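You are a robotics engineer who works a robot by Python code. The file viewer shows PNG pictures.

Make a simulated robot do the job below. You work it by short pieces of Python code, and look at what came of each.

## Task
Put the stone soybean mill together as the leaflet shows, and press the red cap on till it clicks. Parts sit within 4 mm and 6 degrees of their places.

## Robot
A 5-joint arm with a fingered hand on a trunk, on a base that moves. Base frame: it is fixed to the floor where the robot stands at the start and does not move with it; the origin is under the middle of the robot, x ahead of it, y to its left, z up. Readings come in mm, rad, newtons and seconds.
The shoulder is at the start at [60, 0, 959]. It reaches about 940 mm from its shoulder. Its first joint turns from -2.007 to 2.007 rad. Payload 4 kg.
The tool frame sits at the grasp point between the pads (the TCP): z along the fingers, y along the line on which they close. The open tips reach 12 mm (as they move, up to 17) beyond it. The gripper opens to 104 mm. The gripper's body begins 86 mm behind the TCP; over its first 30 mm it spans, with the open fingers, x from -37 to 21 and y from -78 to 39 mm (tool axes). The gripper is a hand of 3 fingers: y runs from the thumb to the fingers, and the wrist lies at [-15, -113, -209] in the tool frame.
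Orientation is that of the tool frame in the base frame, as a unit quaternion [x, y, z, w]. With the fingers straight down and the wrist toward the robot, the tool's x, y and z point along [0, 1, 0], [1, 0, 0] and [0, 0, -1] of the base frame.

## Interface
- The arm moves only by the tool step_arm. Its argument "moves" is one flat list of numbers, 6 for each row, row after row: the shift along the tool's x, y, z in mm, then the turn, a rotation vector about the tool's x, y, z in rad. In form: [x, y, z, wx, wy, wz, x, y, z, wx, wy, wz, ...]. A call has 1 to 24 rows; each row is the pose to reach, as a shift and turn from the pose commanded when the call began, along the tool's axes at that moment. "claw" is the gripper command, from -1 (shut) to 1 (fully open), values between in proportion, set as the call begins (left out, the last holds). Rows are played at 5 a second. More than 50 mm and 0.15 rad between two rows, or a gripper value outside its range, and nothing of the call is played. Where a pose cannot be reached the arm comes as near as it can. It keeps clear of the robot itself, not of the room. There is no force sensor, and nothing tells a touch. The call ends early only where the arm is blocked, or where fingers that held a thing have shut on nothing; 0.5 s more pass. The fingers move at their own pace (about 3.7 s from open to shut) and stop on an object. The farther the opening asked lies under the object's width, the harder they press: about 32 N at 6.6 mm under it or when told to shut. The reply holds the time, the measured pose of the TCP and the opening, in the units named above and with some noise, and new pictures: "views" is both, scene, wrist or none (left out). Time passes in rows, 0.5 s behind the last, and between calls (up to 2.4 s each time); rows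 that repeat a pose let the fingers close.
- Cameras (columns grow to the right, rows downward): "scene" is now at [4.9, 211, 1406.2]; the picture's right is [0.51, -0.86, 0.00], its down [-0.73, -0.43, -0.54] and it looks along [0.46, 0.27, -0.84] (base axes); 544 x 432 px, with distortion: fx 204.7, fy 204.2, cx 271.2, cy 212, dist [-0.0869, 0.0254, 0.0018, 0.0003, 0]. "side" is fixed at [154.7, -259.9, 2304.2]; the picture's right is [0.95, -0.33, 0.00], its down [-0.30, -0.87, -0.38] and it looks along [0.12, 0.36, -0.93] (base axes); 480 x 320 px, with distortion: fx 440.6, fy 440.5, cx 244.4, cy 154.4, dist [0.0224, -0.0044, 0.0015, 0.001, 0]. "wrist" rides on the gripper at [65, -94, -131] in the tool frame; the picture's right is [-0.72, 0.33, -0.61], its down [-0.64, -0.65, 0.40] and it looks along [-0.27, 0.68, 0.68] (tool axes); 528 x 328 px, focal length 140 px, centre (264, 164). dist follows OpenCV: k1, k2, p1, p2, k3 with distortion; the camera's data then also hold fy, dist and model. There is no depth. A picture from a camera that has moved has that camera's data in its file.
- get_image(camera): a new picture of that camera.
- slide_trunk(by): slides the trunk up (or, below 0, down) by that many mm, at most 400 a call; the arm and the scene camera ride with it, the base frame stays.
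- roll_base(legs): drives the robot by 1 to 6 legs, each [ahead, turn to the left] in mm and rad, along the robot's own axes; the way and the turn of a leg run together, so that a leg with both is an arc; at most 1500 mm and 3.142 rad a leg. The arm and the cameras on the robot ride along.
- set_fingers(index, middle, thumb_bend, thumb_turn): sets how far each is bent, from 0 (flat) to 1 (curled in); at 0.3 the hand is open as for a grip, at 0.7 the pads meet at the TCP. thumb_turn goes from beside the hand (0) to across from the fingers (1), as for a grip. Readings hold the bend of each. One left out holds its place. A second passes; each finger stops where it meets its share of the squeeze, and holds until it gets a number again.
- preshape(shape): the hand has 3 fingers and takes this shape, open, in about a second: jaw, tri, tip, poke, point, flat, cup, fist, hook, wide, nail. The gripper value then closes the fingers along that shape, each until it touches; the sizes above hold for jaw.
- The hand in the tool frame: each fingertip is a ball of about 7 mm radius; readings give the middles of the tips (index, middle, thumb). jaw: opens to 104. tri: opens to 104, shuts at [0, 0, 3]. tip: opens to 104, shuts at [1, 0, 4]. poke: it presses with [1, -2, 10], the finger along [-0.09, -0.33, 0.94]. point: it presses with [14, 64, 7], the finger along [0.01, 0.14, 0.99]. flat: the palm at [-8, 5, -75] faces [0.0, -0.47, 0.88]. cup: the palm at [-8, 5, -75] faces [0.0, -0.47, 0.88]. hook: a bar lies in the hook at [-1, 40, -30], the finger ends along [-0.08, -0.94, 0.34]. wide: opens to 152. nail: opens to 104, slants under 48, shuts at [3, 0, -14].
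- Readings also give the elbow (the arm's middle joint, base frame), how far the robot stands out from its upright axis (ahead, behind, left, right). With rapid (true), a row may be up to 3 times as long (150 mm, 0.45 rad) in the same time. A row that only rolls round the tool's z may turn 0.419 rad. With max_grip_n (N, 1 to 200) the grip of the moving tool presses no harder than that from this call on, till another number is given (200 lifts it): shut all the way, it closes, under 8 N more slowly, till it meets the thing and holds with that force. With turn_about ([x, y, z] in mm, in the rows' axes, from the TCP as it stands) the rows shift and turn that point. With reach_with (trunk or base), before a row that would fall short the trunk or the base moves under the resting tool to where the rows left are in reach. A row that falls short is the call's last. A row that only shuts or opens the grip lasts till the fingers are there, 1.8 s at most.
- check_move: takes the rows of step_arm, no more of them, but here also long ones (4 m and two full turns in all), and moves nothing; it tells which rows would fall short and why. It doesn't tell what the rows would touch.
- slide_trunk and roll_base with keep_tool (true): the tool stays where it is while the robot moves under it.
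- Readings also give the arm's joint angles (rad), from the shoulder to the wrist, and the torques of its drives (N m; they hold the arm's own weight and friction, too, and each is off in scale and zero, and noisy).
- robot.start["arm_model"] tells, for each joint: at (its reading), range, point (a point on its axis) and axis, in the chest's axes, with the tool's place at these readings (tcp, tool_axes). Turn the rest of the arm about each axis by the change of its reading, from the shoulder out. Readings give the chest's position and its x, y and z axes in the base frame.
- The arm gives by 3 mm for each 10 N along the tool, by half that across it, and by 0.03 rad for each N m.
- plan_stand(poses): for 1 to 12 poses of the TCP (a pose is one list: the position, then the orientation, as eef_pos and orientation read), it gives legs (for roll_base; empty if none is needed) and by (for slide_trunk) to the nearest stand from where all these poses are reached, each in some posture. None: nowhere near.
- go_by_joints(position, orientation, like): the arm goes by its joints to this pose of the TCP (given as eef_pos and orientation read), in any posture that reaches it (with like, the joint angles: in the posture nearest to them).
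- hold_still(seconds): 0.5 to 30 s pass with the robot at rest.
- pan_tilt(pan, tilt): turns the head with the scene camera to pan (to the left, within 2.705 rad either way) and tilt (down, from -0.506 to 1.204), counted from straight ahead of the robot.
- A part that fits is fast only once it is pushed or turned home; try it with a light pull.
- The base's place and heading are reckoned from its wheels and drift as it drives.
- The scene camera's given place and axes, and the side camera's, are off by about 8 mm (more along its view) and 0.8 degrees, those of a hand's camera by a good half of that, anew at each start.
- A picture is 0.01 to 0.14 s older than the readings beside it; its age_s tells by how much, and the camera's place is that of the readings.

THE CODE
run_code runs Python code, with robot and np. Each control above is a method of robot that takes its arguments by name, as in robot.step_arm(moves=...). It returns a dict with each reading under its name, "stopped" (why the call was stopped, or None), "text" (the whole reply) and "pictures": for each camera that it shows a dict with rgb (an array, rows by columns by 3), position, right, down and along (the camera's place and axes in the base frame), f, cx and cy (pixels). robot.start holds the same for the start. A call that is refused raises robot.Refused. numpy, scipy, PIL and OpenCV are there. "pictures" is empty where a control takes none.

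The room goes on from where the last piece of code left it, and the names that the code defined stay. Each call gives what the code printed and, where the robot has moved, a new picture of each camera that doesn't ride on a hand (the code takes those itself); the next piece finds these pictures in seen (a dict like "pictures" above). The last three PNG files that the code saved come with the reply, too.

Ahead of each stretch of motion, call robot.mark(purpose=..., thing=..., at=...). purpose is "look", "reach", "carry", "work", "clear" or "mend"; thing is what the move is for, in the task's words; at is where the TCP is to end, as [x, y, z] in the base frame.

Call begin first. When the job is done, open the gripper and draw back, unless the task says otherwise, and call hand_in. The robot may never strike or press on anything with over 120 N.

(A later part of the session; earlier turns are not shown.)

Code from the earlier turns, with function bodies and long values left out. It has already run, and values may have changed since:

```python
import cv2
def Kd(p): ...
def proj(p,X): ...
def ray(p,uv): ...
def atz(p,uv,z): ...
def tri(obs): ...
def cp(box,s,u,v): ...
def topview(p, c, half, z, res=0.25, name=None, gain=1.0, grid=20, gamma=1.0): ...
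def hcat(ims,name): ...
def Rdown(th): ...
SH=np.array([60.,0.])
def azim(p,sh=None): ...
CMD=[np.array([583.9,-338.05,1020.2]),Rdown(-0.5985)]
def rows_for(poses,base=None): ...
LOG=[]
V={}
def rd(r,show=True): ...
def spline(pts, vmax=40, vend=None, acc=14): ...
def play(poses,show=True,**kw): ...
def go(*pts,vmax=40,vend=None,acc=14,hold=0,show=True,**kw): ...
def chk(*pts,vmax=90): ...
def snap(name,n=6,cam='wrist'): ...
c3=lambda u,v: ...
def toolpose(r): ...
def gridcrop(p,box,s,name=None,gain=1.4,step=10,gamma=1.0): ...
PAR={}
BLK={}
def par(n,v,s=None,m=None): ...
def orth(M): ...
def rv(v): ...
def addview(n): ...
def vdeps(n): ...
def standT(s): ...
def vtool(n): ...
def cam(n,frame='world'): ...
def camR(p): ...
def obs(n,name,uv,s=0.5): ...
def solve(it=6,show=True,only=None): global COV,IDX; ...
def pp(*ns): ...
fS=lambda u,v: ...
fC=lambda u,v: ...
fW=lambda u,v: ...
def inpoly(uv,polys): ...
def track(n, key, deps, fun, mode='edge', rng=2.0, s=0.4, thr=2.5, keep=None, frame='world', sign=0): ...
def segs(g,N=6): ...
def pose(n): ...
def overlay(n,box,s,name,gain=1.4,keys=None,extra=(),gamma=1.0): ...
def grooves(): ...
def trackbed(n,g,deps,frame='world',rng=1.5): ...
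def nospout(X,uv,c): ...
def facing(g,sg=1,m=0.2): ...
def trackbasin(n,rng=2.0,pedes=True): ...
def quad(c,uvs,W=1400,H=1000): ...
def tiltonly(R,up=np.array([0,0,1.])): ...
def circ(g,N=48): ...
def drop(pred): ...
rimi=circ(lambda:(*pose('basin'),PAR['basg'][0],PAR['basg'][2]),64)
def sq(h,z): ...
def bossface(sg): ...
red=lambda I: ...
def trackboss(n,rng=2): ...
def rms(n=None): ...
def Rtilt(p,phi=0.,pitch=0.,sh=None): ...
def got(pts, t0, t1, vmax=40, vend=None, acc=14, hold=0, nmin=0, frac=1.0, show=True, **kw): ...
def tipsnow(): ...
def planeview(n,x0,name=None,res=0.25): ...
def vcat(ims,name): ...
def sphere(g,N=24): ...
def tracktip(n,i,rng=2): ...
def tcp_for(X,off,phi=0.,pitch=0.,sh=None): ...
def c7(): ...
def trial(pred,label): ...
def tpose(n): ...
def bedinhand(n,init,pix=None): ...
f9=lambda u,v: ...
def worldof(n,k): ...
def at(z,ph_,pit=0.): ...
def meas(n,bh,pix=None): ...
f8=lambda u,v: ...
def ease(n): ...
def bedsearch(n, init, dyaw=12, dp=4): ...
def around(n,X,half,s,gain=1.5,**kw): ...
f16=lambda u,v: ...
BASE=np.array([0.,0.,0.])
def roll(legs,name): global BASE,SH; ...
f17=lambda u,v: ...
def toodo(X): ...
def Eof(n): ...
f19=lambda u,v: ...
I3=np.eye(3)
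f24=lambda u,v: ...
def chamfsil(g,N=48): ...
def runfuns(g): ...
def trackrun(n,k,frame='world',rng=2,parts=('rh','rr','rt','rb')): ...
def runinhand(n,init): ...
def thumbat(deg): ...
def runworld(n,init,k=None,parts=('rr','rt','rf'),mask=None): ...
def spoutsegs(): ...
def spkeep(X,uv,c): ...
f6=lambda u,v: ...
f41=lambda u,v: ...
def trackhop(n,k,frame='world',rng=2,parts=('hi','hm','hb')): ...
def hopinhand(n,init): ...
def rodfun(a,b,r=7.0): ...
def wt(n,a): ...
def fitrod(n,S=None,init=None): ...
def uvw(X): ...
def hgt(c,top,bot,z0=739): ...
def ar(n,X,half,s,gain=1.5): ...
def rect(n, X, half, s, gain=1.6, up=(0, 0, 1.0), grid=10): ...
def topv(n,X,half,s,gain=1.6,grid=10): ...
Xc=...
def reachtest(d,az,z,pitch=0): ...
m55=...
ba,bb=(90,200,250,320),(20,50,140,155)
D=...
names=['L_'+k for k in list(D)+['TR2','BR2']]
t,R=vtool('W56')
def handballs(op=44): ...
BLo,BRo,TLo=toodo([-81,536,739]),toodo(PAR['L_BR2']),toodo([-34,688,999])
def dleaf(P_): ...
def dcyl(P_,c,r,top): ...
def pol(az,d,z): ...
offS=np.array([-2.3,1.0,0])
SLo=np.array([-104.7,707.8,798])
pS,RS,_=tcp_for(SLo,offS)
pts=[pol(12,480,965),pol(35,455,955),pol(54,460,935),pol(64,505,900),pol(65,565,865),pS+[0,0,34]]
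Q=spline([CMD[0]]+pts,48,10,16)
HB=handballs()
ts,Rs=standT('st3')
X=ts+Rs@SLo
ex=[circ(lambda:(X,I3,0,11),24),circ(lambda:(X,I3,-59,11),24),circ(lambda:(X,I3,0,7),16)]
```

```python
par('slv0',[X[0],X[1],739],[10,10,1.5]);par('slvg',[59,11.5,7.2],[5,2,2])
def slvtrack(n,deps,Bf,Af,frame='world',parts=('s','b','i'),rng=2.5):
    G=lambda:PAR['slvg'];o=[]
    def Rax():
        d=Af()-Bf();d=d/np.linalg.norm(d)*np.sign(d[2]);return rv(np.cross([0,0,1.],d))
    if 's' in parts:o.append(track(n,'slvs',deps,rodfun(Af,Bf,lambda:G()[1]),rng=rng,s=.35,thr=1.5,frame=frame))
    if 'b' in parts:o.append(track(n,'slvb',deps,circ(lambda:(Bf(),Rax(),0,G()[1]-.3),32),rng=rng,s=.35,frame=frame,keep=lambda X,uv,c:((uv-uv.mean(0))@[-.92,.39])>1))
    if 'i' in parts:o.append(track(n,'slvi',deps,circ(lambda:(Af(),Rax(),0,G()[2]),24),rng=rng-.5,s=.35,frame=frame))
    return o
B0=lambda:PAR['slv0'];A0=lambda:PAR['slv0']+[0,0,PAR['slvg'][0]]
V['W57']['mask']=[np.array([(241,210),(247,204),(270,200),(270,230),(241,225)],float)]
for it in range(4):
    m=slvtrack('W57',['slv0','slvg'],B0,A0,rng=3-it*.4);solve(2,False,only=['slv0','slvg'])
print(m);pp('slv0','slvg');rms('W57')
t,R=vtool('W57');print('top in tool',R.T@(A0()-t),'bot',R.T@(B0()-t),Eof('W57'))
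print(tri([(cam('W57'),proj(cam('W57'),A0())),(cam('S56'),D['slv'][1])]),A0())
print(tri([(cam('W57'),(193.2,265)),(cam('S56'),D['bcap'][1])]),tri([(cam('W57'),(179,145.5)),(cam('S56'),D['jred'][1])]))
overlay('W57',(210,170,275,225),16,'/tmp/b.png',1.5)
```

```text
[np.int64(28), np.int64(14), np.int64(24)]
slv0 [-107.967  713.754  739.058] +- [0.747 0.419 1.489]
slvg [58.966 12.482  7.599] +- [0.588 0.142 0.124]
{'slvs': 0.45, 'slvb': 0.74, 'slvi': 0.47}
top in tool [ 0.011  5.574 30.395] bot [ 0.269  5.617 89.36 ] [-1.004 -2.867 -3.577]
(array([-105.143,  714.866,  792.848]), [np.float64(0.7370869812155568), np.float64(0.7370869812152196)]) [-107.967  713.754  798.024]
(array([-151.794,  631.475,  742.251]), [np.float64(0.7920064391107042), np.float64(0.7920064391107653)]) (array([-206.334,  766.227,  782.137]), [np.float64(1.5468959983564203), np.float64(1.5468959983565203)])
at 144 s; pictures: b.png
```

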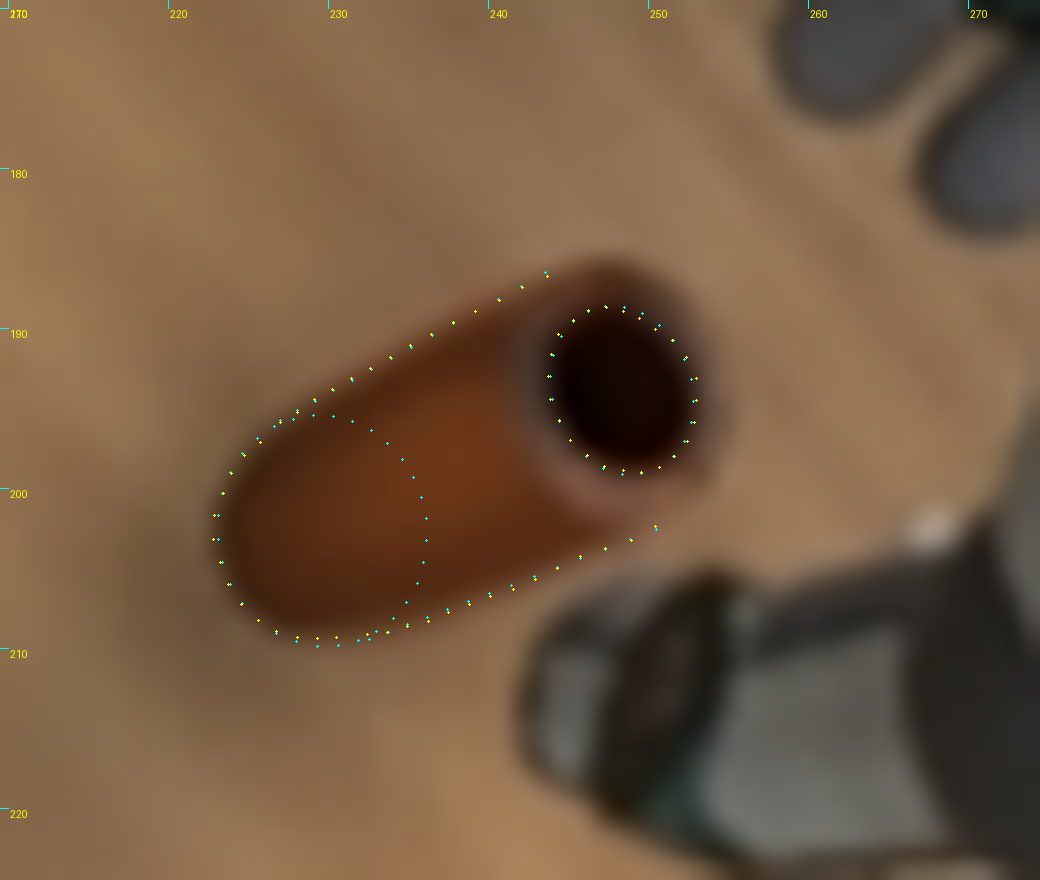

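```python
pg=CMD[0]+CMD[1]@[2.0,4.2,40.5]
robot.mark(purpose='reach',thing='handle sleeve',at=[float(x) for x in pg])
r=go(CMD[0]+CMD[1]@[1.6,3.4,18],pg,vmax=16,vend=5,acc=8,claw=-0.27)
snap('W58',8);addview('W58')
V['W58']['mask']=[np.array([(243,207),(249,200),(270,197),(274,188),(300,180),(300,230),(243,225)],float),np.array([(255,178),(262,168),(280,168),(280,188),(268,187)],float)]
for it in range(3):
    m=slvtrack('W58',['slv0','slvg'],B0,A0,rng=2.5-it*.4);solve(2,False,only=['slv0','slvg','v_W57','v_W58'])
print(m);pp('slv0','slvg');rms('W58')
t,R=vtool('W58');print('top in tool',R.T@(A0()-t),'bot',R.T@(B0()-t),Eof('W58'))
overlay('W58',(220,160,290,225),16,'/tmp/b.png',1.5)
```

```text
t 145.4 stop None pos [-107.8, 711.0, 787.6] err [-0.724 -1.604 -3.9  ] rot err(tool,deg) [ 0.085 -0.138 -0.013] open 39.2
  q [-1.559, 0.681, 0.0, 1.817, 0.0, -0.002, -0.003] tau [-0.29, -17.26, 0.37, -5.47, -0.04, -0.67, -0.17] tips [[6.0, 26.3, 3.8], [-10.9, 26.1, 4.6], [-0.1, -26.6, 3.0]] chest [-418.3, 194.7, 1017.6]
[np.int64(13), np.int64(14), np.int64(18)]
slv0 [-108.025  714.097  739.403] +- [0.951 0.659 1.454]
slvg [59.124 12.458  7.692] +- [0.548 0.134 0.102]
{'slvs': 0.48, 'slvb': 0.64, 'slvi': 0.41}
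top in tool [ -1.868   0.731 -10.152] bot [-1.729  0.741 48.972] [-0.557 -2.099 -3.13 ]
at 145 s; pictures: scene, side, b.png
```

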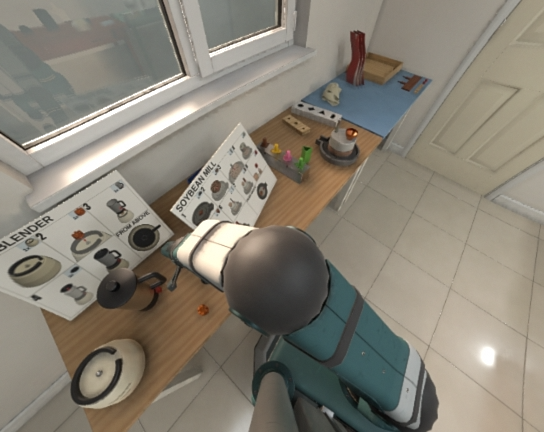

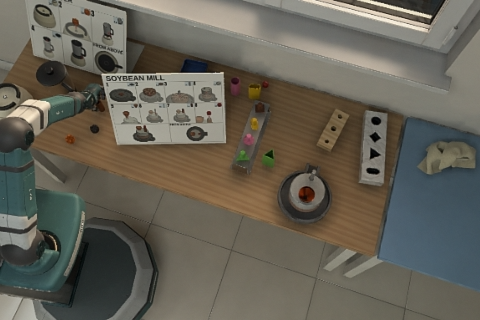

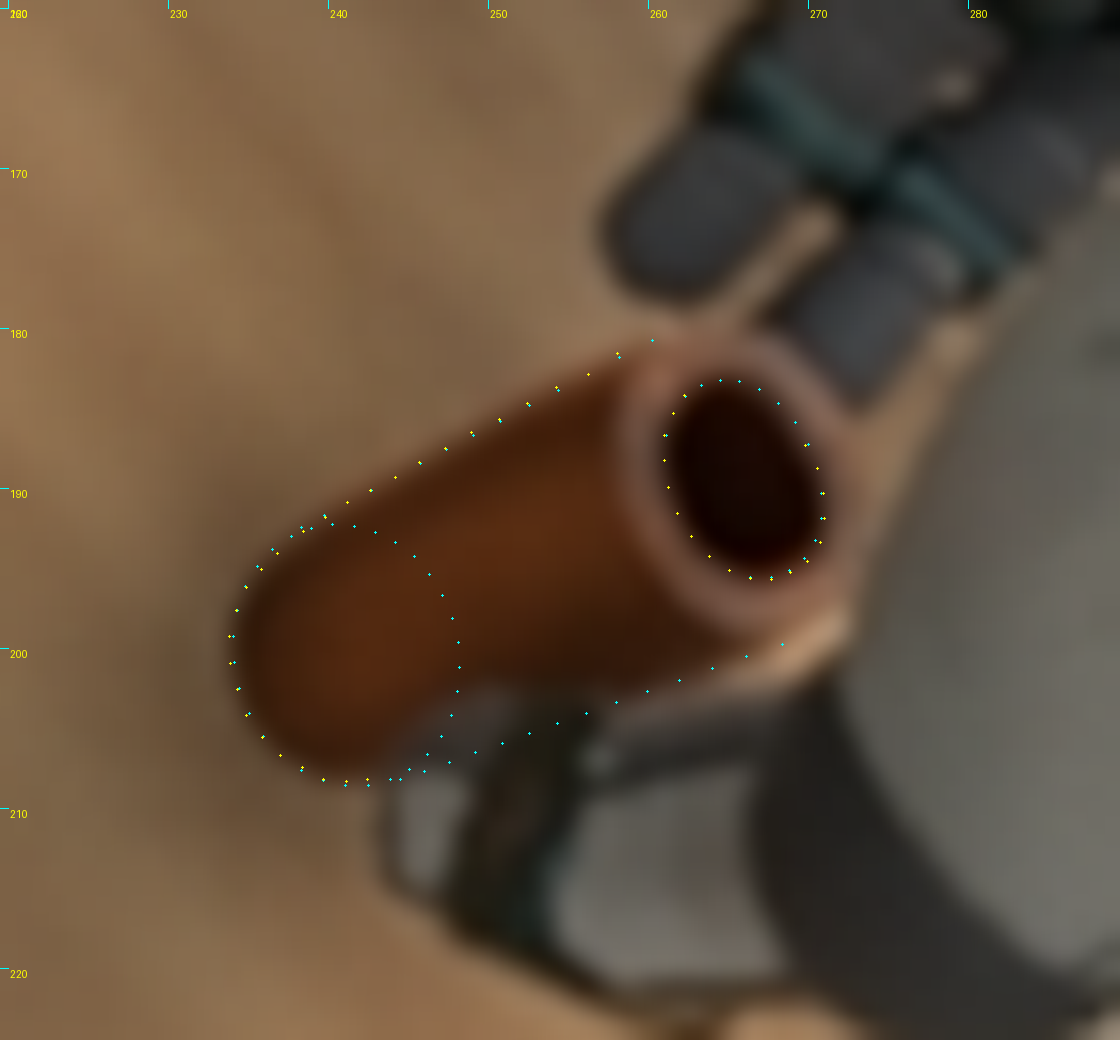

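```python
r=play([(CMD[0],CMD[1])],claw=-1,max_grip_n=12)
snap('W59',8);addview('W59')
ex=[rodfun(A0,B0,12.4),circ(lambda:(B0(),I3,0,12.2),24),circ(lambda:(A0(),I3,0,7.6),16)]
overlay('W59',(220,160,290,225),16,'/tmp/b.png',1.5,extra=ex)
pts=[CMD[0]+[-3,-5,35],pol(65,565,865),pol(64,505,905),pol(54,440,955),pol(32,388,1000)]
Q=spline([CMD[0]]+pts,45,12,11);HB=handballs(25);print(len(Q))
print([round((dleaf(q+HB[:,:3]@Rdown(azim(q)).T)-HB[:,3]).min()) for q in Q])
print(robot.check_move(moves=rows_for([(q,Rdown(azim(q))) for q in Q]))['text'])
```

```text
t 147.1 stop None pos [-107.8, 710.7, 787.6] err [-0.724 -1.904 -3.9  ] rot err(tool,deg) [ 0.085 -0.138 -0.013] open 18.9
  q [-1.559, 0.681, 0.0, 1.817, 0.0, -0.002, -0.003] tau [-0.47, -16.93, 0.48, -5.48, -0.05, -0.67, -0.07] tips [[5.7, 15.4, 4.2], [-11.9, 14.7, 3.6], [-0.3, -18.9, 3.8]] chest [-418.3, 194.6, 1017.6]
14
[38, 41, 44, 50, 57, 58, 69, 91, 119, 152, 184, 206, 220, 226]
every row is in reach
fingertips at the last pose, as now bent (base frame): [[-25.0, 387.0, 993.0], [-17.0, 371.0, 993.0], [-52.0, 364.0, 994.0]]
at 147 s; pictures: scene, side, b.png
```

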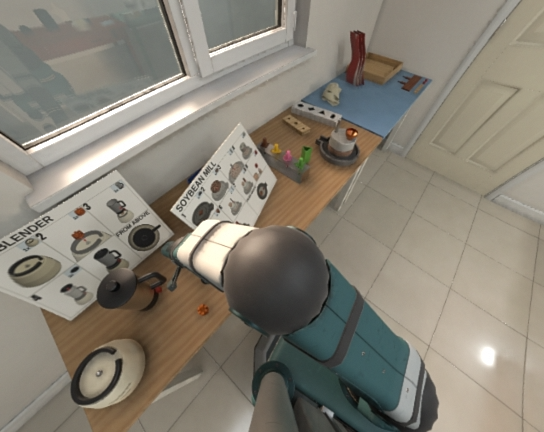

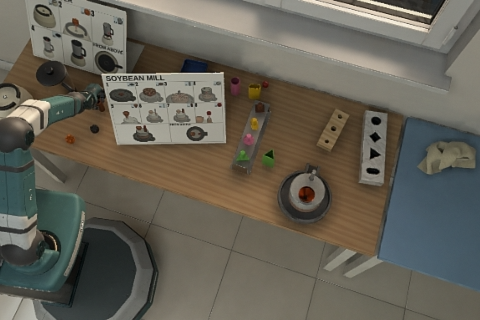

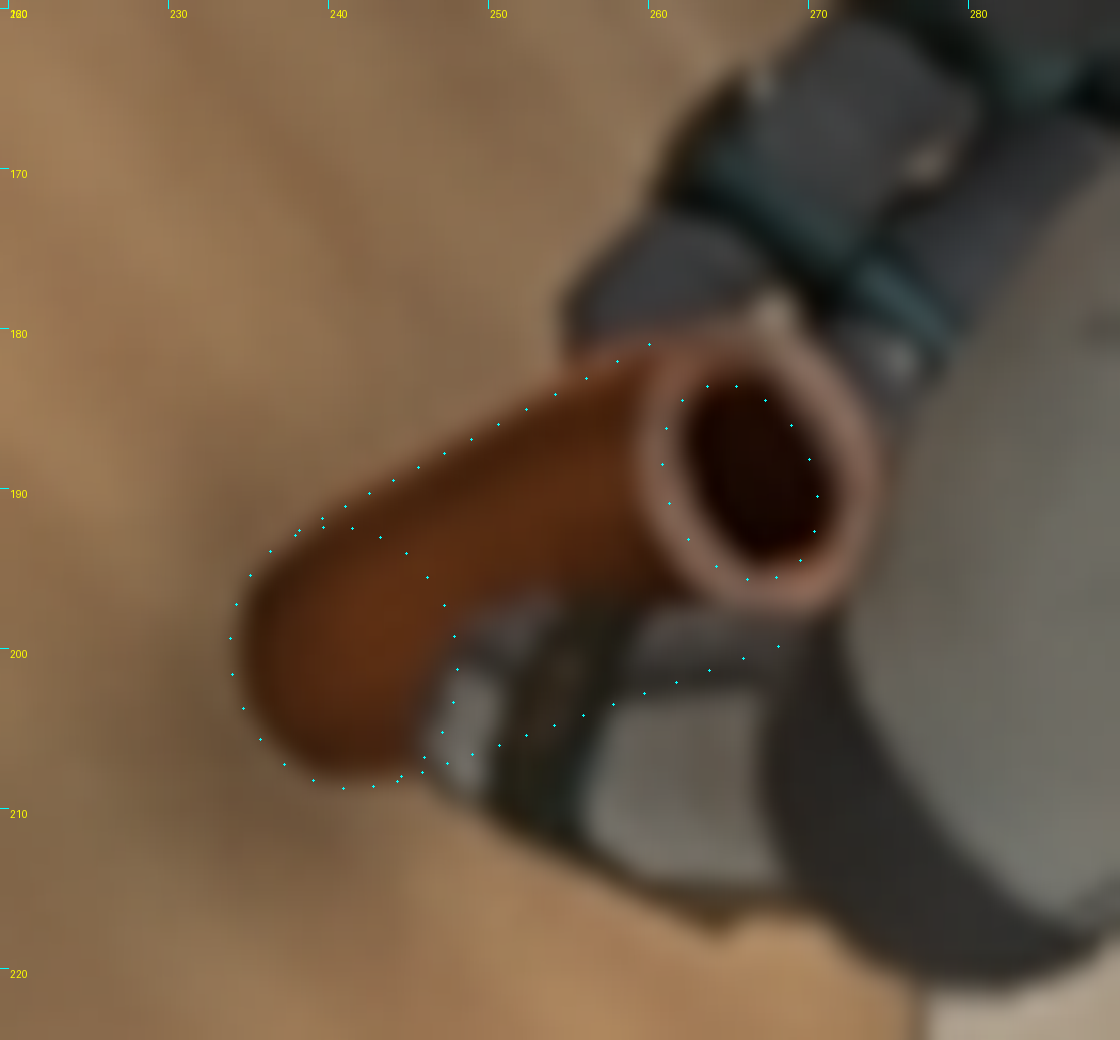

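```python
robot.mark(purpose='carry',thing='handle sleeve',at=[548.,138.,904.])
r=play([(q,Rdown(azim(q))) for q in Q])
snap('W60',8);addview('W60');snap('S60',8,'scene');addview('S60');snap('C60',8,'side');addview('C60')
thumbS=[np.array([(244.5,209),(245,202),(250,195.5),(262,195.5),(272,197),(274,188),(300,180),(300,230),(250,225)],float),np.array([(253,177),(262,168),(280,168),(280,188),(268,179),(255,183.5)],float)]
def fitslv(n,init):
    k='slvh_'+n
    if k not in PAR:par(k,init,[1,1,.7,2.5,2.5])
    A=lambda:PAR[k][:3];B=lambda:np.r_[PAR[k][3:5],PAR[k][2]+PAR['slvg'][0]]
    m0=V[n].get('mask',[]);V[n]['mask']=thumbS
    for it in range(3):m=slvtrack(n,[k,'slvg'],B,A,frame='tool',rng=2.5-.4*it);solve(2,False,only=[k])
    V[n]['mask']=m0;print(m);pp(k);return A,B
fitslv('W59',[-2.3,1.3,-10.15,-1.8,.8]);A_,B_=fitslv('W60',PAR['slvh_W59'])
overlay('W60',(220,160,290,225),14,'/tmp/b.png',1.3)
print(BASE,SH,LOG[-1]['stands out'])
```

```text
t 150.4 stop None pos [-36.1, 374.2, 997.3] err [-0.771 -1.323 -2.7  ] rot err(tool,deg) [0.058 0.099 0.139] open 18.9
  q [-0.976, -0.255, 0.0, 2.361, 0.0, 0.391, 0.0] tau [0.09, -4.9, 0.45, -6.88, -0.04, -0.53, -0.08] tips [[5.9, 14.4, 3.6], [-10.8, 13.5, 4.4], [-0.3, -18.9, 3.8]] chest [-418.1, 194.6, 1017.6]
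[np.int64(11), np.int64(15), np.int64(24)]
slvh_W59 [ -2.65    2.14  -10.447  -2.012   0.927] +- [0.295 0.411 0.514 0.224 0.304]
[np.int64(12), np.int64(15), np.int64(23)]
slvh_W60 [-3.854  2.022 -9.205 -2.573  1.381] +- [0.299 0.42  0.52  0.228 0.315]
[-418.225  196.369   -0.457] [-364.372  169.914] [312.0, 286.0, 375.0, 326.0]
at 150 s; pictures: scene, side, b.png
```

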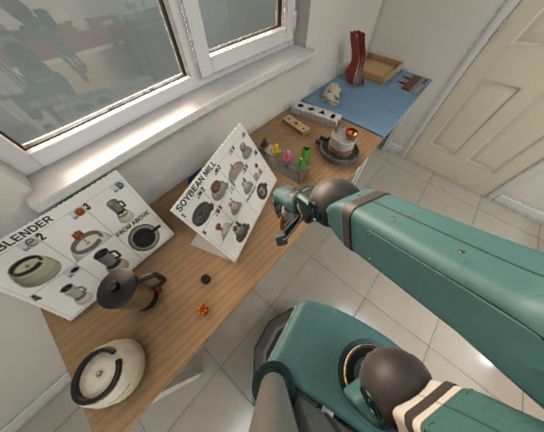

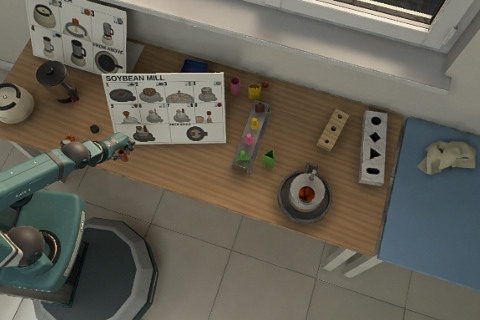

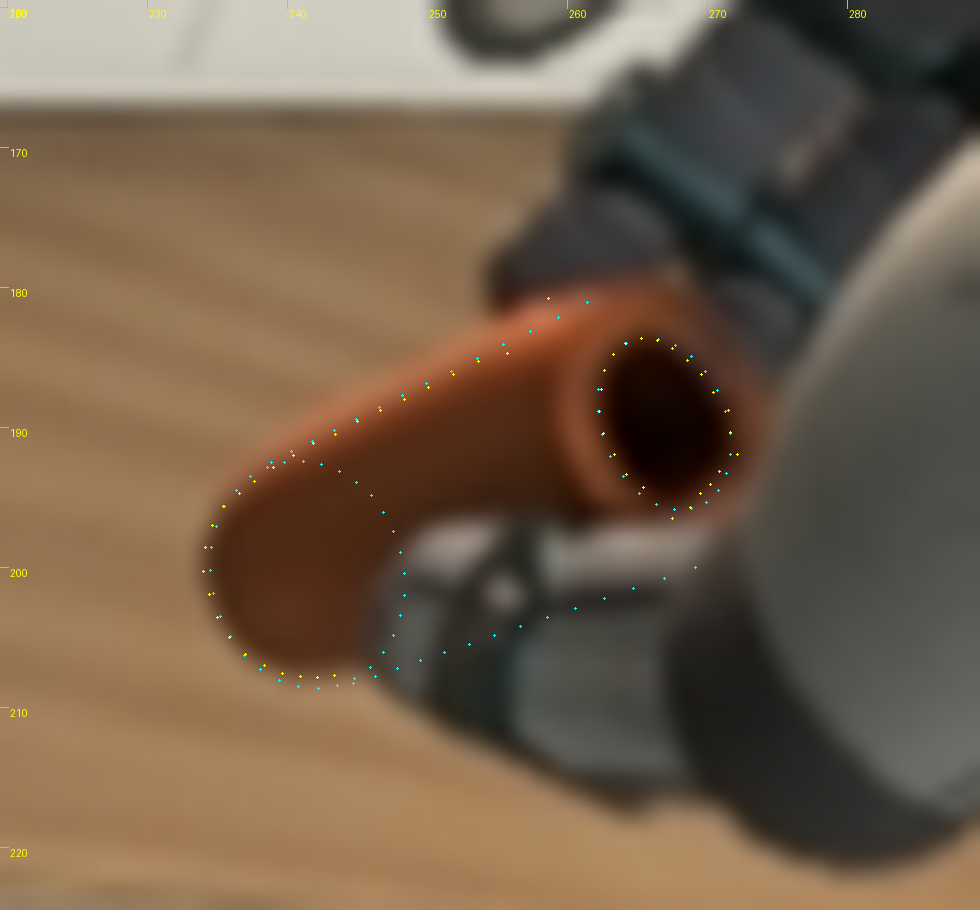

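```python
from scipy.optimize import fsolve
ts,Rs=standT('st3');Bw=(ts+Rs@np.r_[BASE[:2],0])[:2];hw=BASE[2]+PAR['st3'][2];print(Bw,hw)
def arc(L,th,s=1.):
    ch=L*s*np.sinc(th*s/2/np.pi);return Bw+ch*np.array([np.cos(hw+th*s/2),np.sin(hw+th*s/2)]),hw+th*s
def f(x):
    b,h=arc(*x);return b+60*np.array([np.cos(h),np.sin(h)])-[250,-96]
x=fsolve(f,[660,.1]);b,h=arc(*x);print(x,b,h*57.3,uvw(np.r_[b,0]))
Xp,e=tri([(cam('S60'),(300,301.5)),(cam('C60'),(82.5,197))]);loc=rv([0,0,-hw])@(Xp-np.r_[Bw,0]);print('plate corner',Xp,e,loc)
for z in (860,900):print(z,[np.round(rv([0,0,-hw])@(atz(cam('S60'),p,z)-np.r_[Bw,0])) for p in [(297,304),(305,301),(330,308),(360,322),(280,335)]])
for s in (.5,.6,.7,.8,.9,1):
    b,h=arc(*x,s);print(s,np.round(np.r_[b,0]+rv([0,0,h])@loc),'hand',np.round(np.r_[b,0]+rv([0,0,h-hw])@(ts+Rs@CMD[0]-np.r_[Bw,0])))
print('tray corner',atz(cam('C60'),(232,173),739),atz(cam('C60'),(247,176),739),'green tube',atz(cam('C60'),(266,166),739))
```

```text
[-426.306  203.653] -0.46776750536382167
[680.027   0.094] [194.147 -74.08 ] -21.42982954456722 [200.218  55.495   0.   ]
plate corner [-218.21   321.773  857.002] [np.float64(3.022673218547859), np.float64(3.0226732185476854)] [132.482 199.26  857.002]
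860 [array([121., 201., 860.]), array([139., 185., 860.]), array([156., 119., 860.]), array([163.,  36., 860.]), array([ 32., 204., 860.])]
900 [array([114., 202., 900.]), array([130., 188., 900.]), array([146., 125., 900.]), array([153.,  48., 900.]), array([ 31., 205., 900.])]
0.5 [ 83. 185. 857.] hand [ 257.  250. 1000.]
0.6 [144. 160. 857.] hand [ 317.  226. 1000.]
0.7 [205. 135. 857.] hand [ 378.  203. 1000.]
0.8 [267. 110. 857.] hand [ 439.  180. 1000.]
0.9 [328.  86. 857.] hand [ 500.  158. 1000.]
1 [390.  63. 857.] hand [ 561.  136. 1000.]
tray corner [305.783 282.707 739.   ] [355.693 253.032 739.   ] green tube [437.512 267.918 739.   ]
at 150 s; pictures: none, as the robot has not moved
```

```python
r=roll([[676,0.094]],'st4')
snap('W61',8);addview('W61');snap('S61',10,'scene');addview('S61');snap('C61',8,'side');addview('C61')
ROD=np.array([549.9,137.3,920.5])
ex=[rimi,circ(lambda:(ROD,I3,0,6.3),16)]
overlay('W61',(120,120,330,300),6,'/tmp/b.png',1.3,extra=ex)
```

```text
base [211.603 -77.152  -0.359] [214.0, -80.5, -0.355] None
t 154.4 stop None pos [575.0, 136.8, 998.8] err [-0.221 -1.657 -1.2  ] rot err(tool,deg) [ 0.102 -0.053 -0.015] open 18.8
  q [-0.974, -0.253, 0.0, 2.361, 0.0, 0.389, -0.002] tau [-1.15, -4.32, 0.17, -6.92, -0.04, -0.66, -0.04] tips [[5.9, 14.4, 3.6], [-10.8, 13.5, 4.4], [-0.3, -18.9, 3.8]] chest [211.9, -78.9, 1017.6]
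at 154 s; pictures: scene, side, b.png
```

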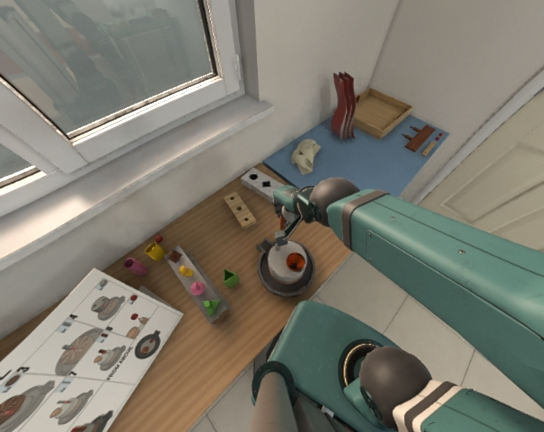

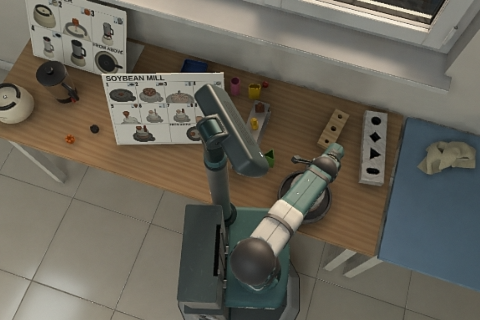

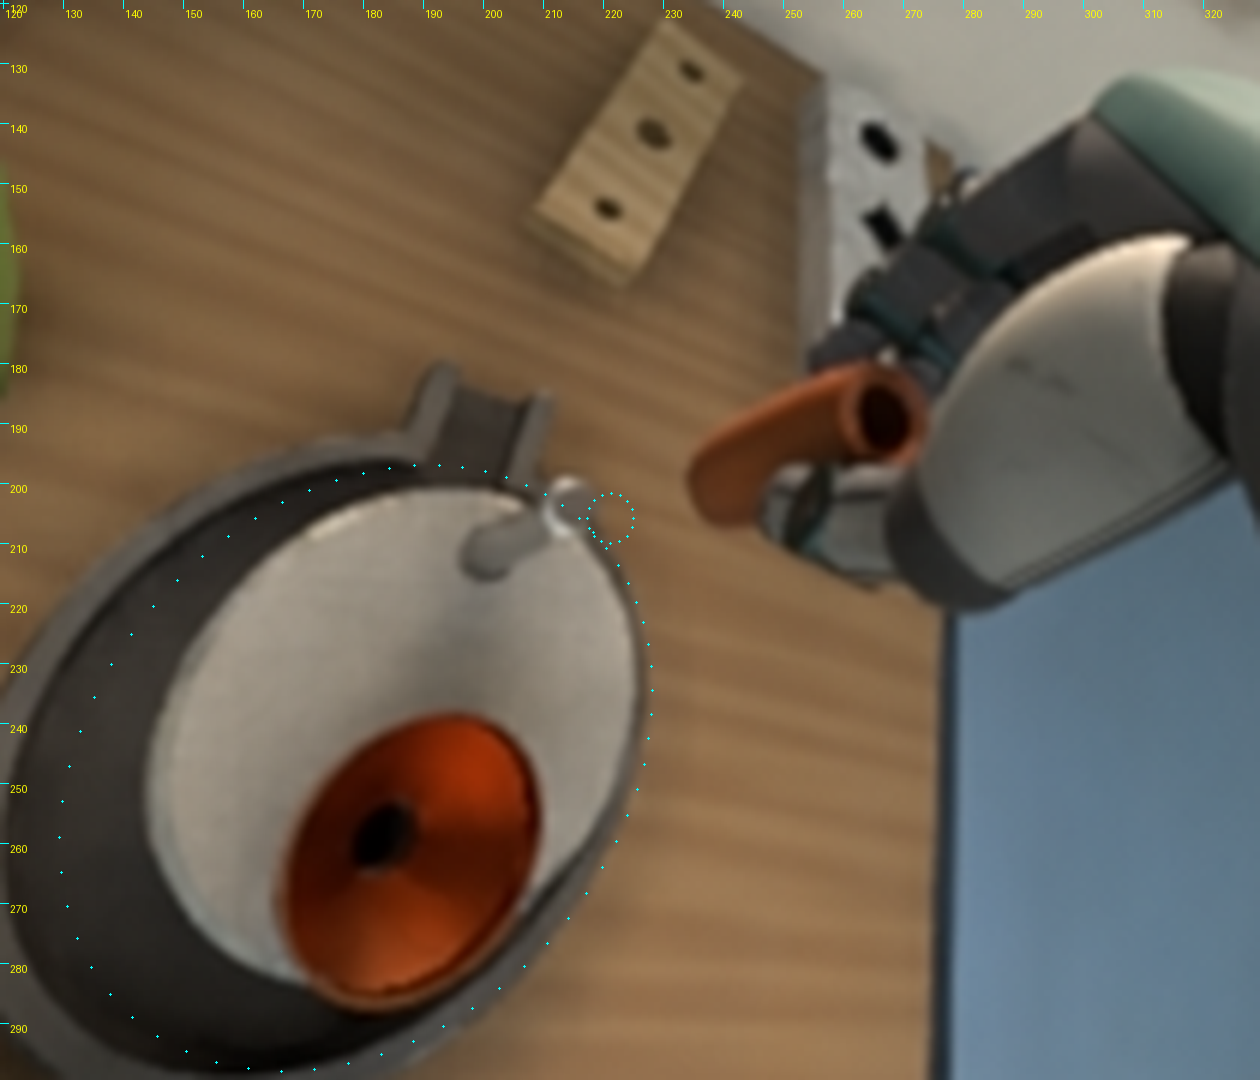

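```python
for k,uv in dict(rackA=(223.8,164.2),rackB=(243.3,132.2),rackC=(230.5,122),rackD=(208.5,154.2)).items():obs('W61',k,uv,.7)
par('L_rodS',ROD,[1.,1.,.7]);obs('W55','rodS',(244.1,199.3),.3);obs('W61','rodS',(214.2,203.7),.3)
solve(4,only=['st4']);pp('st4')
m61=[np.array([(195,207),(212,197),(220,200),(220,209),(203,218),(195,216)],float),np.array([(164,268),(172,246),(194,236),(208,243),(212,262),(200,284),(182,290),(168,285)],float),np.array([(232,195),(255,170),(300,130),(528,130),(528,328),(330,328),(280,225),(234,209)],float)]
par('run_W61',PAR['runS'],[3,3,.5,.003,.003,.5]);k='run_W61';c=cam('W61')
hull=cv2.convexHull(np.r_[proj(c,circ(lambda:(PAR[k][:3],I3,3,66))(None)[0]),proj(c,circ(lambda:(PAR[k][:3],I3,-80,66))(None)[0])].astype(np.float32))[:,0]
V['W61']['mask']=m61+[hull]
for it in range(3):track('W61','rimi',['basin','basg'],rimi,rng=3-it*.5,keep=nospout,s=0.5);solve(2,False,only=['st4','v_W61','L_rodS'])
V['W61']['mask']=m61
for it in range(3):m=trackrun('W61',k,rng=3-it*.5,parts=('rt','rf'));solve(2,False,only=[k,'st4','v_W61','L_rodS'])
pp('st4','v_W61','L_rodS',k);rms('W61')
A_,B_=fitslv('W61',PAR['slvh_W60'])
print('foot-rod',wt('W61',B_())-PAR['L_rodS'],'E',Eof('W61'))
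Ro=toodo(PAR['L_rodS']);print(Ro,np.linalg.norm(Ro[:2]-SH),azim(Ro)*57.3,'cap',np.linalg.norm(toodo(Xc)[:2]-SH),(azim(toodo(Xc))+PAR['st4'][2])*57.3)
ex=[circ(lambda:(PAR['L_rodS'],I3,0,6.3),16)]
overlay('W61',(110,170,290,305),7,'/tmp/b.png',1.3,extra=ex)
ex2=ex+[rodfun(lambda:wt('W61',A_()),lambda:wt('W61',B_()),12.4),rimi]
hcat([around('S61',PAR['L_rodS'],30,12,1.2,extra=ex2),around('S61',Xc,20,18,1.2,extra=[sphere(lambda:(Xc,13))])],'/tmp/c.png')
p1,R1,_=tcp_for(Ro,B_());print(p1,chk(p1+[0,0,8],p1+[0,0,-30],p1+[0,0,-70]))
```

```text
chi2/n 0.57 10
st4 [-2.607 -6.129 -0.014] +- [1.216 1.752 0.005]
st4 [-1.706 -5.725 -0.014] +- [1.246 1.757 0.005]
v_W61 [ 0.021 -0.013 -1.266  0.001 -0.001  0.   ] +- [0.699 0.699 0.435 0.002 0.002 0.002]
L_rodS [550.077 137.492 920.614] +- [0.477 0.35  0.633]
run_W61 [523.981 104.515 855.872   0.003  -0.001   0.908] +- [0.262 0.287 0.419 0.003 0.003 0.5  ]
{'rimi': 0.24, 'rt': 0.53, 'rf': 0.27}
[np.int64(14), np.int64(15), np.int64(22)]
slvh_W61 [-4.363  3.329 -7.739 -2.689  2.027] +- [0.298 0.427 0.522 0.229 0.314]
foot-rod [ 29.775 -12.03   25.946] E [ 0.167 -1.138 -2.055]
[548.671 147.908 920.614] 373.47914676262644 38.867122217009296 cap 765.5896688837606 66.7129472745409
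[545.399 148.706 971.999] every row is in reach
fingertips at the last pose, as now bent (base frame): [[554.0, 161.0, 897.0], [564.0, 147.0, 896.0], [531.0, 135.0, 897.0]]
at 154 s; pictures: scene, side, b.png, c.png
```

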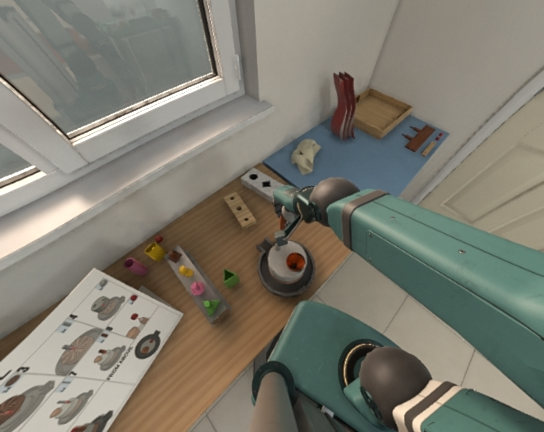

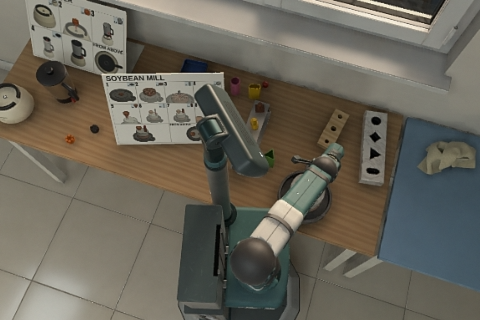

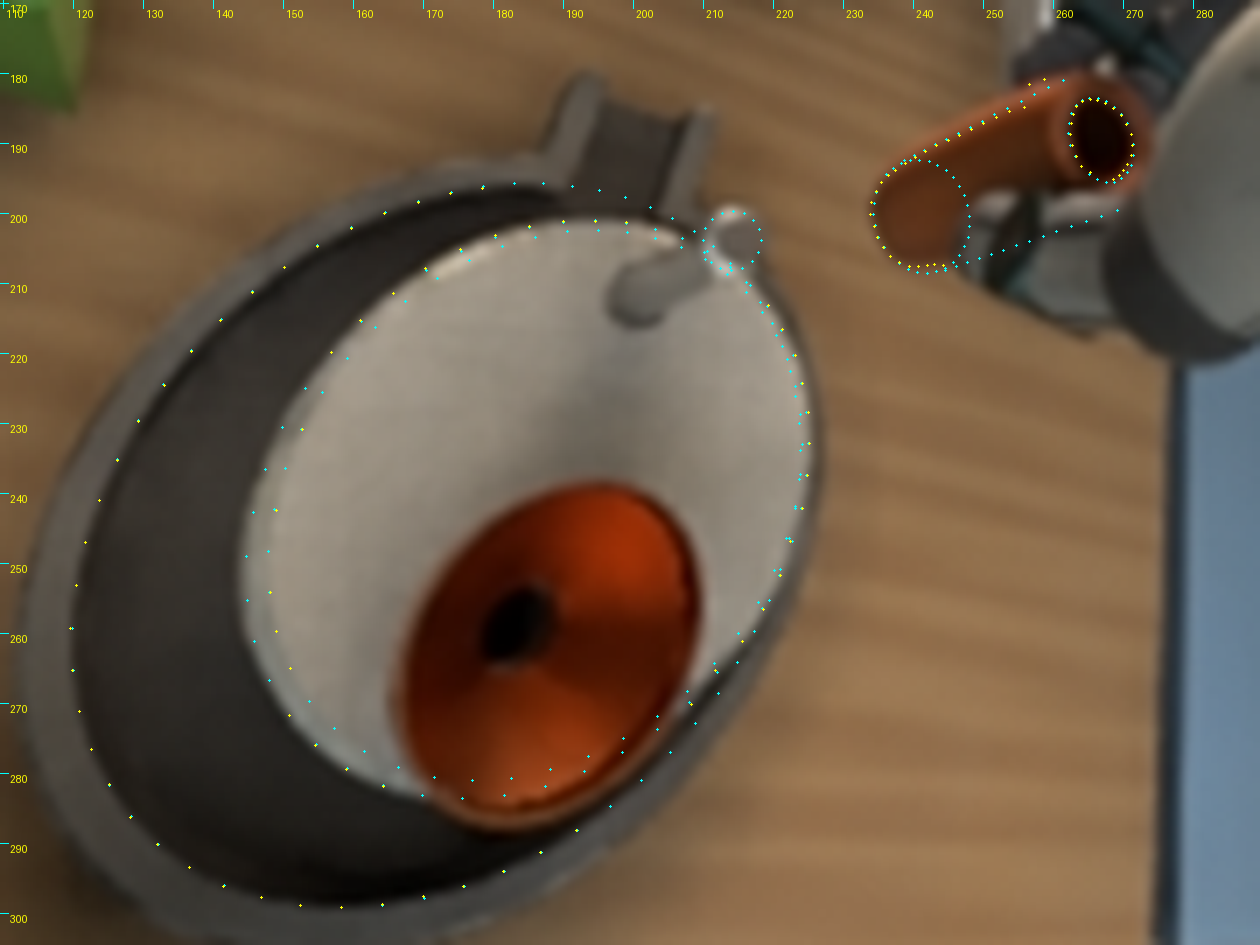

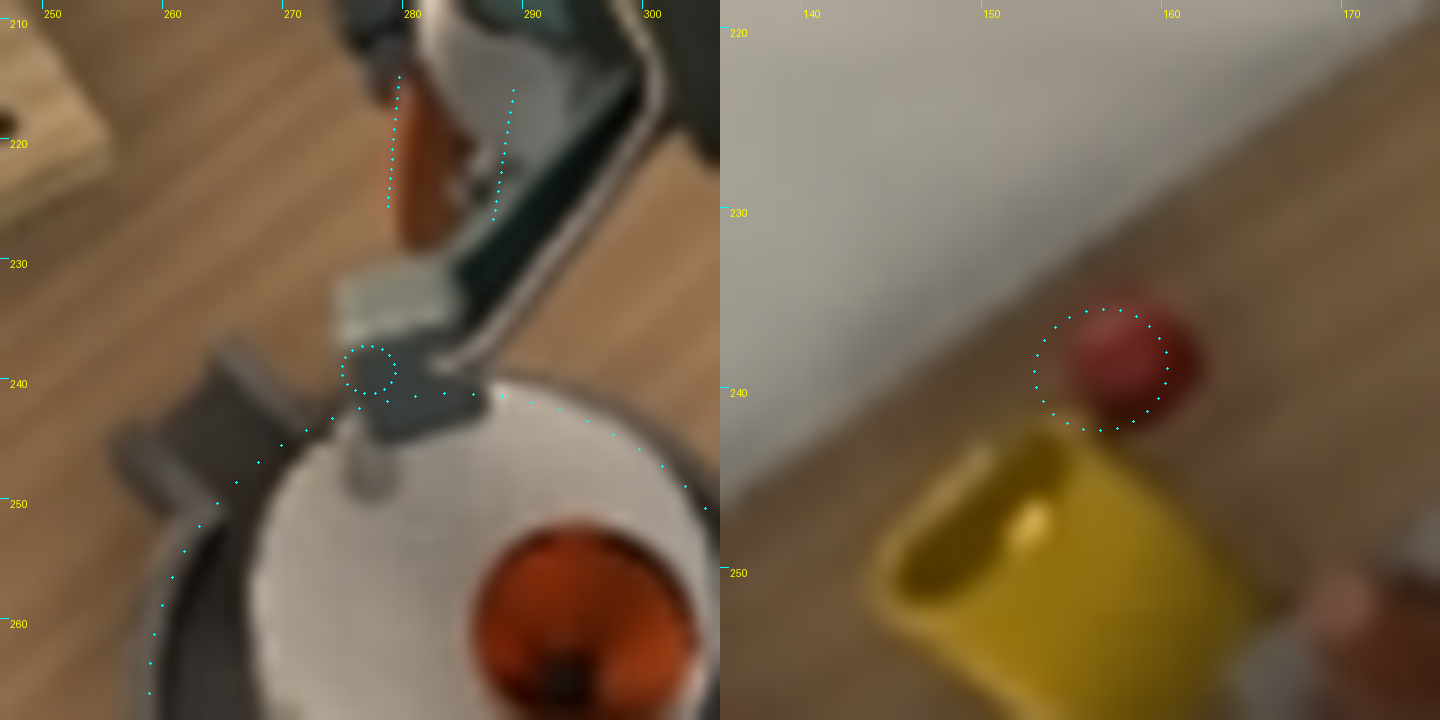

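```python
par('L_cap',Xc,1.);obs('S61','cap',(158.4,238.6),.5)
V['S61']['mask']=[np.array([(264,230),(330,200),(330,275),(300,290),(275,285),(266,265)],float)]
for it in range(2):track('S61','rimi',['basin','basg'],rimi,rng=2,keep=nospout,s=1.0);solve(3,False,only=['st4','v_W61','v_S61','L_rodS','L_cap','run_W61'])
pp('st4','v_W61','v_S61','L_rodS')
def fitslv(n,init=(-2.8,1.0,-10.2,-2.1,.8)):
    k='slvh_'+n
    par(k,init,[1,1,.15,2.5,2.5])
    A=lambda:PAR[k][:3];B=lambda:np.r_[PAR[k][3:5],PAR[k][2]+PAR['slvg'][0]]
    m0=V[n].get('mask',[]);V[n]['mask']=thumbS
    for it in range(3):m=slvtrack(n,[k,'slvg'],B,A,frame='tool',rng=2.5-.4*it);solve(2,False,only=[k])
    V[n]['mask']=m0;print(m);pp(k);return A,B
fitslv('W59');fitslv('W60');A_,B_=fitslv('W61')
Ro=toodo(PAR['L_rodS']);p1,R1,_=tcp_for(Ro,B_());E=Eof('W61');print(p1,E)
tg=p1-[0.2,-0.9,-2.0]+[0,0,8]
robot.mark(purpose='carry',thing='handle sleeve',at=[float(x) for x in tg-[0,0,74]])
r=go((CMD[0]+tg)/2+[0,0,4],tg,vmax=14,vend=4,acc=7)
snap('W62',8);addview('W62');snap('S62',8,'scene');addview('S62')
overlay('W62',(130,170,290,305),8,'/tmp/b.png',1.3,extra=[rimi,circ(lambda:(PAR['L_rodS'],I3,0,6.3),16),circ(lambda:(PAR['L_rodS'],I3,-65.2,6.6),16)])
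```

```text
st4 [-1.53  -5.889 -0.011] +- [0.985 1.297 0.003]
v_W61 [ 0.317 -0.581 -1.239 -0.    -0.001 -0.001] +- [0.609 0.619 0.434 0.002 0.002 0.002]
v_S61 [-0.054  0.104  0.03   0.     0.001 -0.   ] +- [0.293 0.294 0.299 0.001 0.001 0.001]
L_rodS [549.964 137.606 920.678] +- [0.471 0.346 0.632]
[np.int64(11), np.int64(15), np.int64(24)]
slvh_W59 [ -2.779   2.309 -10.219  -2.062   1.035] +- [0.154 0.182 0.147 0.18  0.207]
[np.int64(12), np.int64(15), np.int64(23)]
slvh_W60 [ -3.427   1.243 -10.134  -2.315   0.95 ] +- [0.157 0.188 0.147 0.182 0.217]
[np.int64(13), np.int64(15), np.int64(23)]
slvh_W61 [ -3.226   1.4   -10.104  -2.075   0.869] +- [0.158 0.194 0.147 0.183 0.221]
[547.083 148.224 969.697] [ 0.464 -1.707 -2.029]
t 156.0 stop None pos [548.8, 146.9, 976.9] err [ 1.917 -2.224 -2.797] rot err(tool,deg) [ 0.     0.    -0.147] open 18.9
  q [-1.042, -0.271, 0.0, 2.44, 0.0, 0.326, 0.0] tau [-0.11, -2.96, 0.08, -7.0, -0.06, -0.77, -0.07] tips [[5.9, 15.6, 4.2], [-10.4, 14.9, 4.2], [0.7, -19.4, 4.0]] chest [211.6, -78.8, 1017.6]
at 156 s; pictures: scene, side, b.png
```

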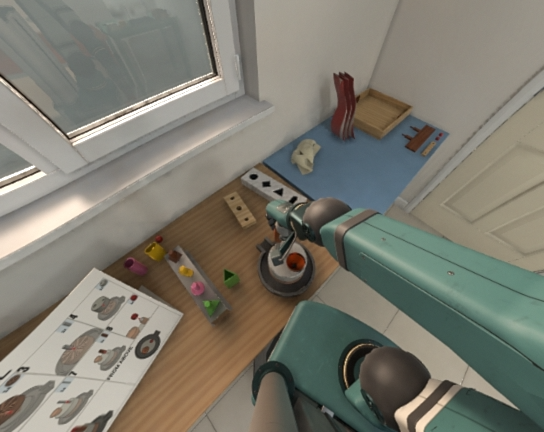

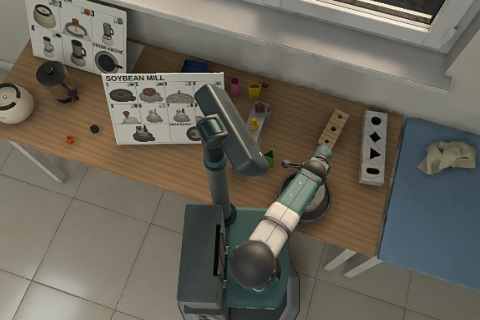

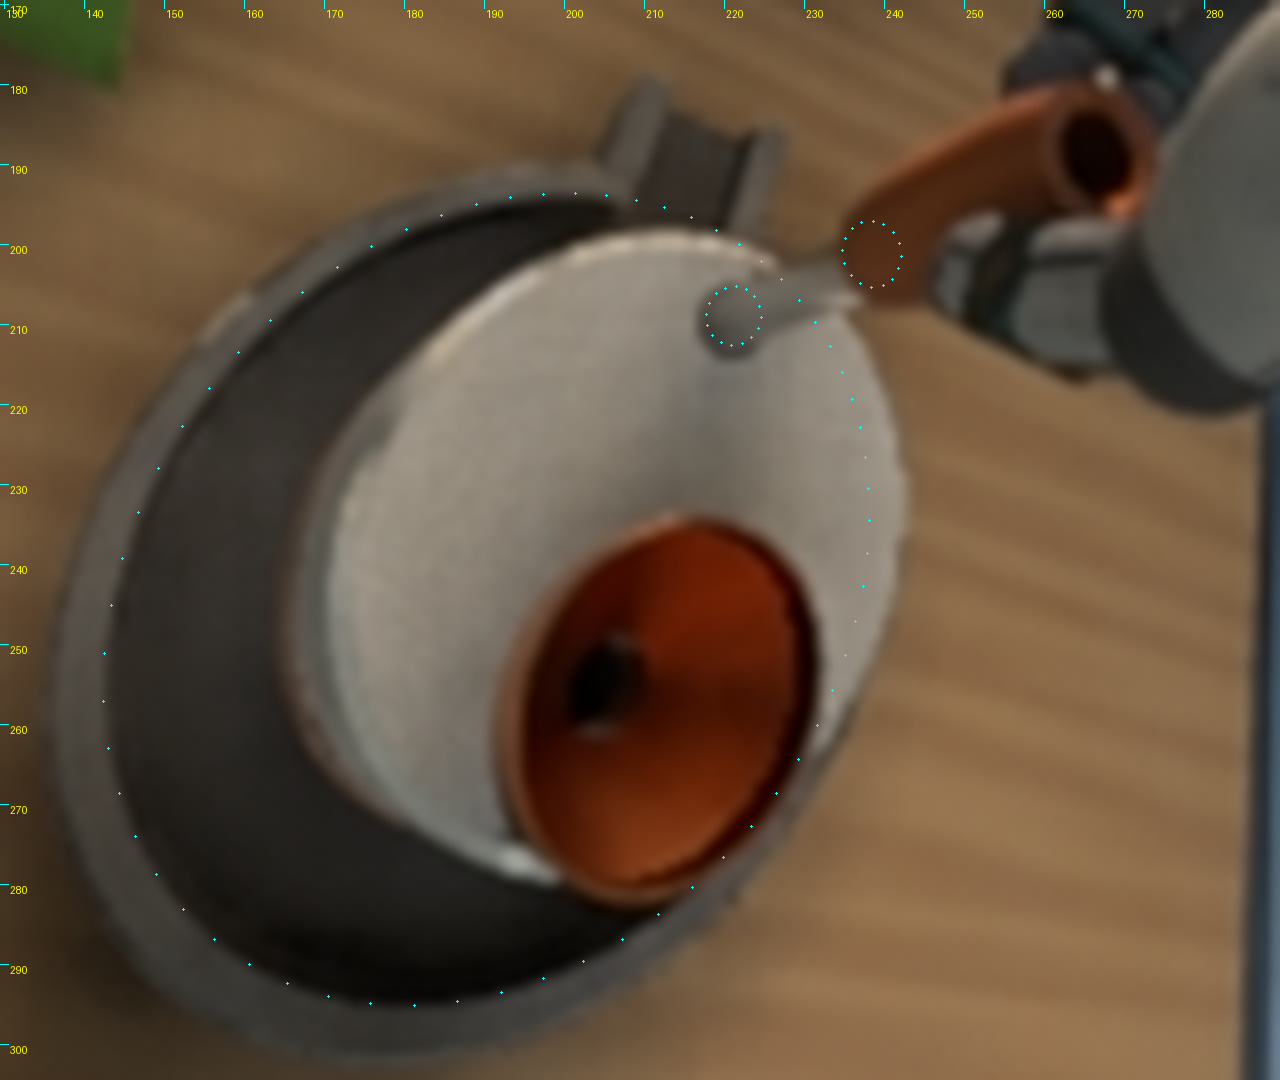

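```python
def hullof(n,L,pad=0):
    c=cam(n);return cv2.convexHull(np.vstack([proj(c,circ(lambda:(np.array(X,float),I3,0,r+pad))(None)[0]) for X,r in L]).astype(np.float32))[:,0]
handm=np.array([(232,195),(255,170),(300,130),(528,130),(528,328),(380,328),(325,200),(280,225),(234,209)],float)
def millfit(n,kr,kh,only,hm=None):
    hm=handm if hm is None else hm
    r0=PAR[kr][:3];h0=PAR[kh][:3];rt=PAR['L_rodS']
    hh=hullof(n,[(h0,29.5),(h0-[0,0,12],29.5),(h0-[0,0,34],14)]);hr=hullof(n,[(rt+[0,0,15],15),(rt-[0,0,66],15)]);hs=hullof(n,[(r0+[0,0,3],66),(r0-[0,0,80],66)])
    for it in range(3):
        V[n]['mask']=[hm,hh,hr,hs];a=track(n,'rimi',['basin','basg'],rimi,rng=3-it*.5,keep=nospout,s=0.5)
        V[n]['mask']=[hm,hh,hr];b=trackrun(n,kr,rng=3-it*.5,parts=('rt','rf'))
        V[n]['mask']=[hm];c_=trackhop(n,kh,rng=2.5-it*.5,parts=('hi',))
        solve(2,False,only=only)
    rms(n)
print(PAR['hopS'],PAR['hopg'])
par('hop61',PAR['hopS'],[2,2,.5,.01,.01,1])
millfit('W61','run_W61','hop61',['v_W61','run_W61','hop61','L_rodS'])
millfit('W62','run_W61','hop61',['v_W61','v_W62','run_W61','hop61','L_rodS'])
millfit('W55','run_W61','hop61',['v_W55','v_W61','v_W62','run_W61','hop61','L_rodS','st4'],hm=m55[0])
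pp('v_W55','v_W61','v_W62','run_W61','hop61','L_rodS','st4')
A_,B_=fitslv('W62')
print('foot-rod',wt('W62',B_())-PAR['L_rodS'],'top',wt('W62',A_())-PAR['L_rodS'],'E',Eof('W62'))
rt=PAR['L_rodS'];ex=[circ(lambda:(rt,I3,0,6.3),16),circ(lambda:(rt,I3,-65.2,7.3),16),rodfun(lambda:rt,lambda:rt-[0,0,65],6.4)]
hcat([around(n,rt-[0,0,22],21,14,1.4,extra=ex) for n in ('W55','W61','W62')],'/tmp/b.png')
ex2=ex+[rodfun(lambda:wt('W62',A_()),lambda:wt('W62',B_()),12.4)]
snap('C62',8,'side');addview('C62')
hcat([around('S62',rt,20,16,1.2,extra=ex2),around('C62',rt,20,16,1.2,extra=ex2)],'/tmp/c.png')
```

```text
[507.08   80.325 888.399  -0.024  -0.001   0.   ] [27.277 11.35  16.    36.    26.169]
{'rimi': 0.24, 'rt': 0.52, 'rf': 0.3, 'slvs': 1.99, 'slvb': 1.67, 'slvi': 1.52, 'hi': 0.97}
{'rimi': 0.27, 'rt': 0.73, 'rf': 0.81, 'hi': 0.85}
{'rimi': 0.37, 'rt': 1.02, 'rf': 0.53, 'hi': 0.62}
v_W55 [ 0.211  0.58  -0.662 -0.003  0.    -0.001] +- [0.315 0.323 0.432 0.002 0.002 0.002]
v_W61 [ 0.389 -0.901 -1.323  0.001 -0.001  0.001] +- [0.471 0.482 0.391 0.002 0.002 0.002]
v_W62 [-0.212  0.346  0.633  0.    -0.001 -0.002] +- [0.474 0.48  0.409 0.002 0.002 0.002]
run_W61 [523.643 104.737 855.598   0.004   0.      0.908] +- [0.173 0.191 0.347 0.003 0.003 0.5  ]
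hop61 [506.019  80.613 889.344  -0.011  -0.001   0.   ] +- [0.229 0.237 0.396 0.008 0.008 1.   ]
L_rodS [549.879 137.747 920.372] +- [0.481 0.368 0.635]
st4 [-1.585 -6.038 -0.01 ] +- [0.784 1.067 0.003]
[np.int64(11), np.int64(15), np.int64(20)]
slvh_W62 [ -2.891   1.601 -10.111  -2.785   0.632] +- [0.165 0.204 0.148 0.182 0.215]
foot-rod [ 0.722 -1.087  8.613] top [ 1.483 -0.6   67.738] E [ 0.686 -1.177 -1.701]
at 156 s; pictures: b.png, c.png
```

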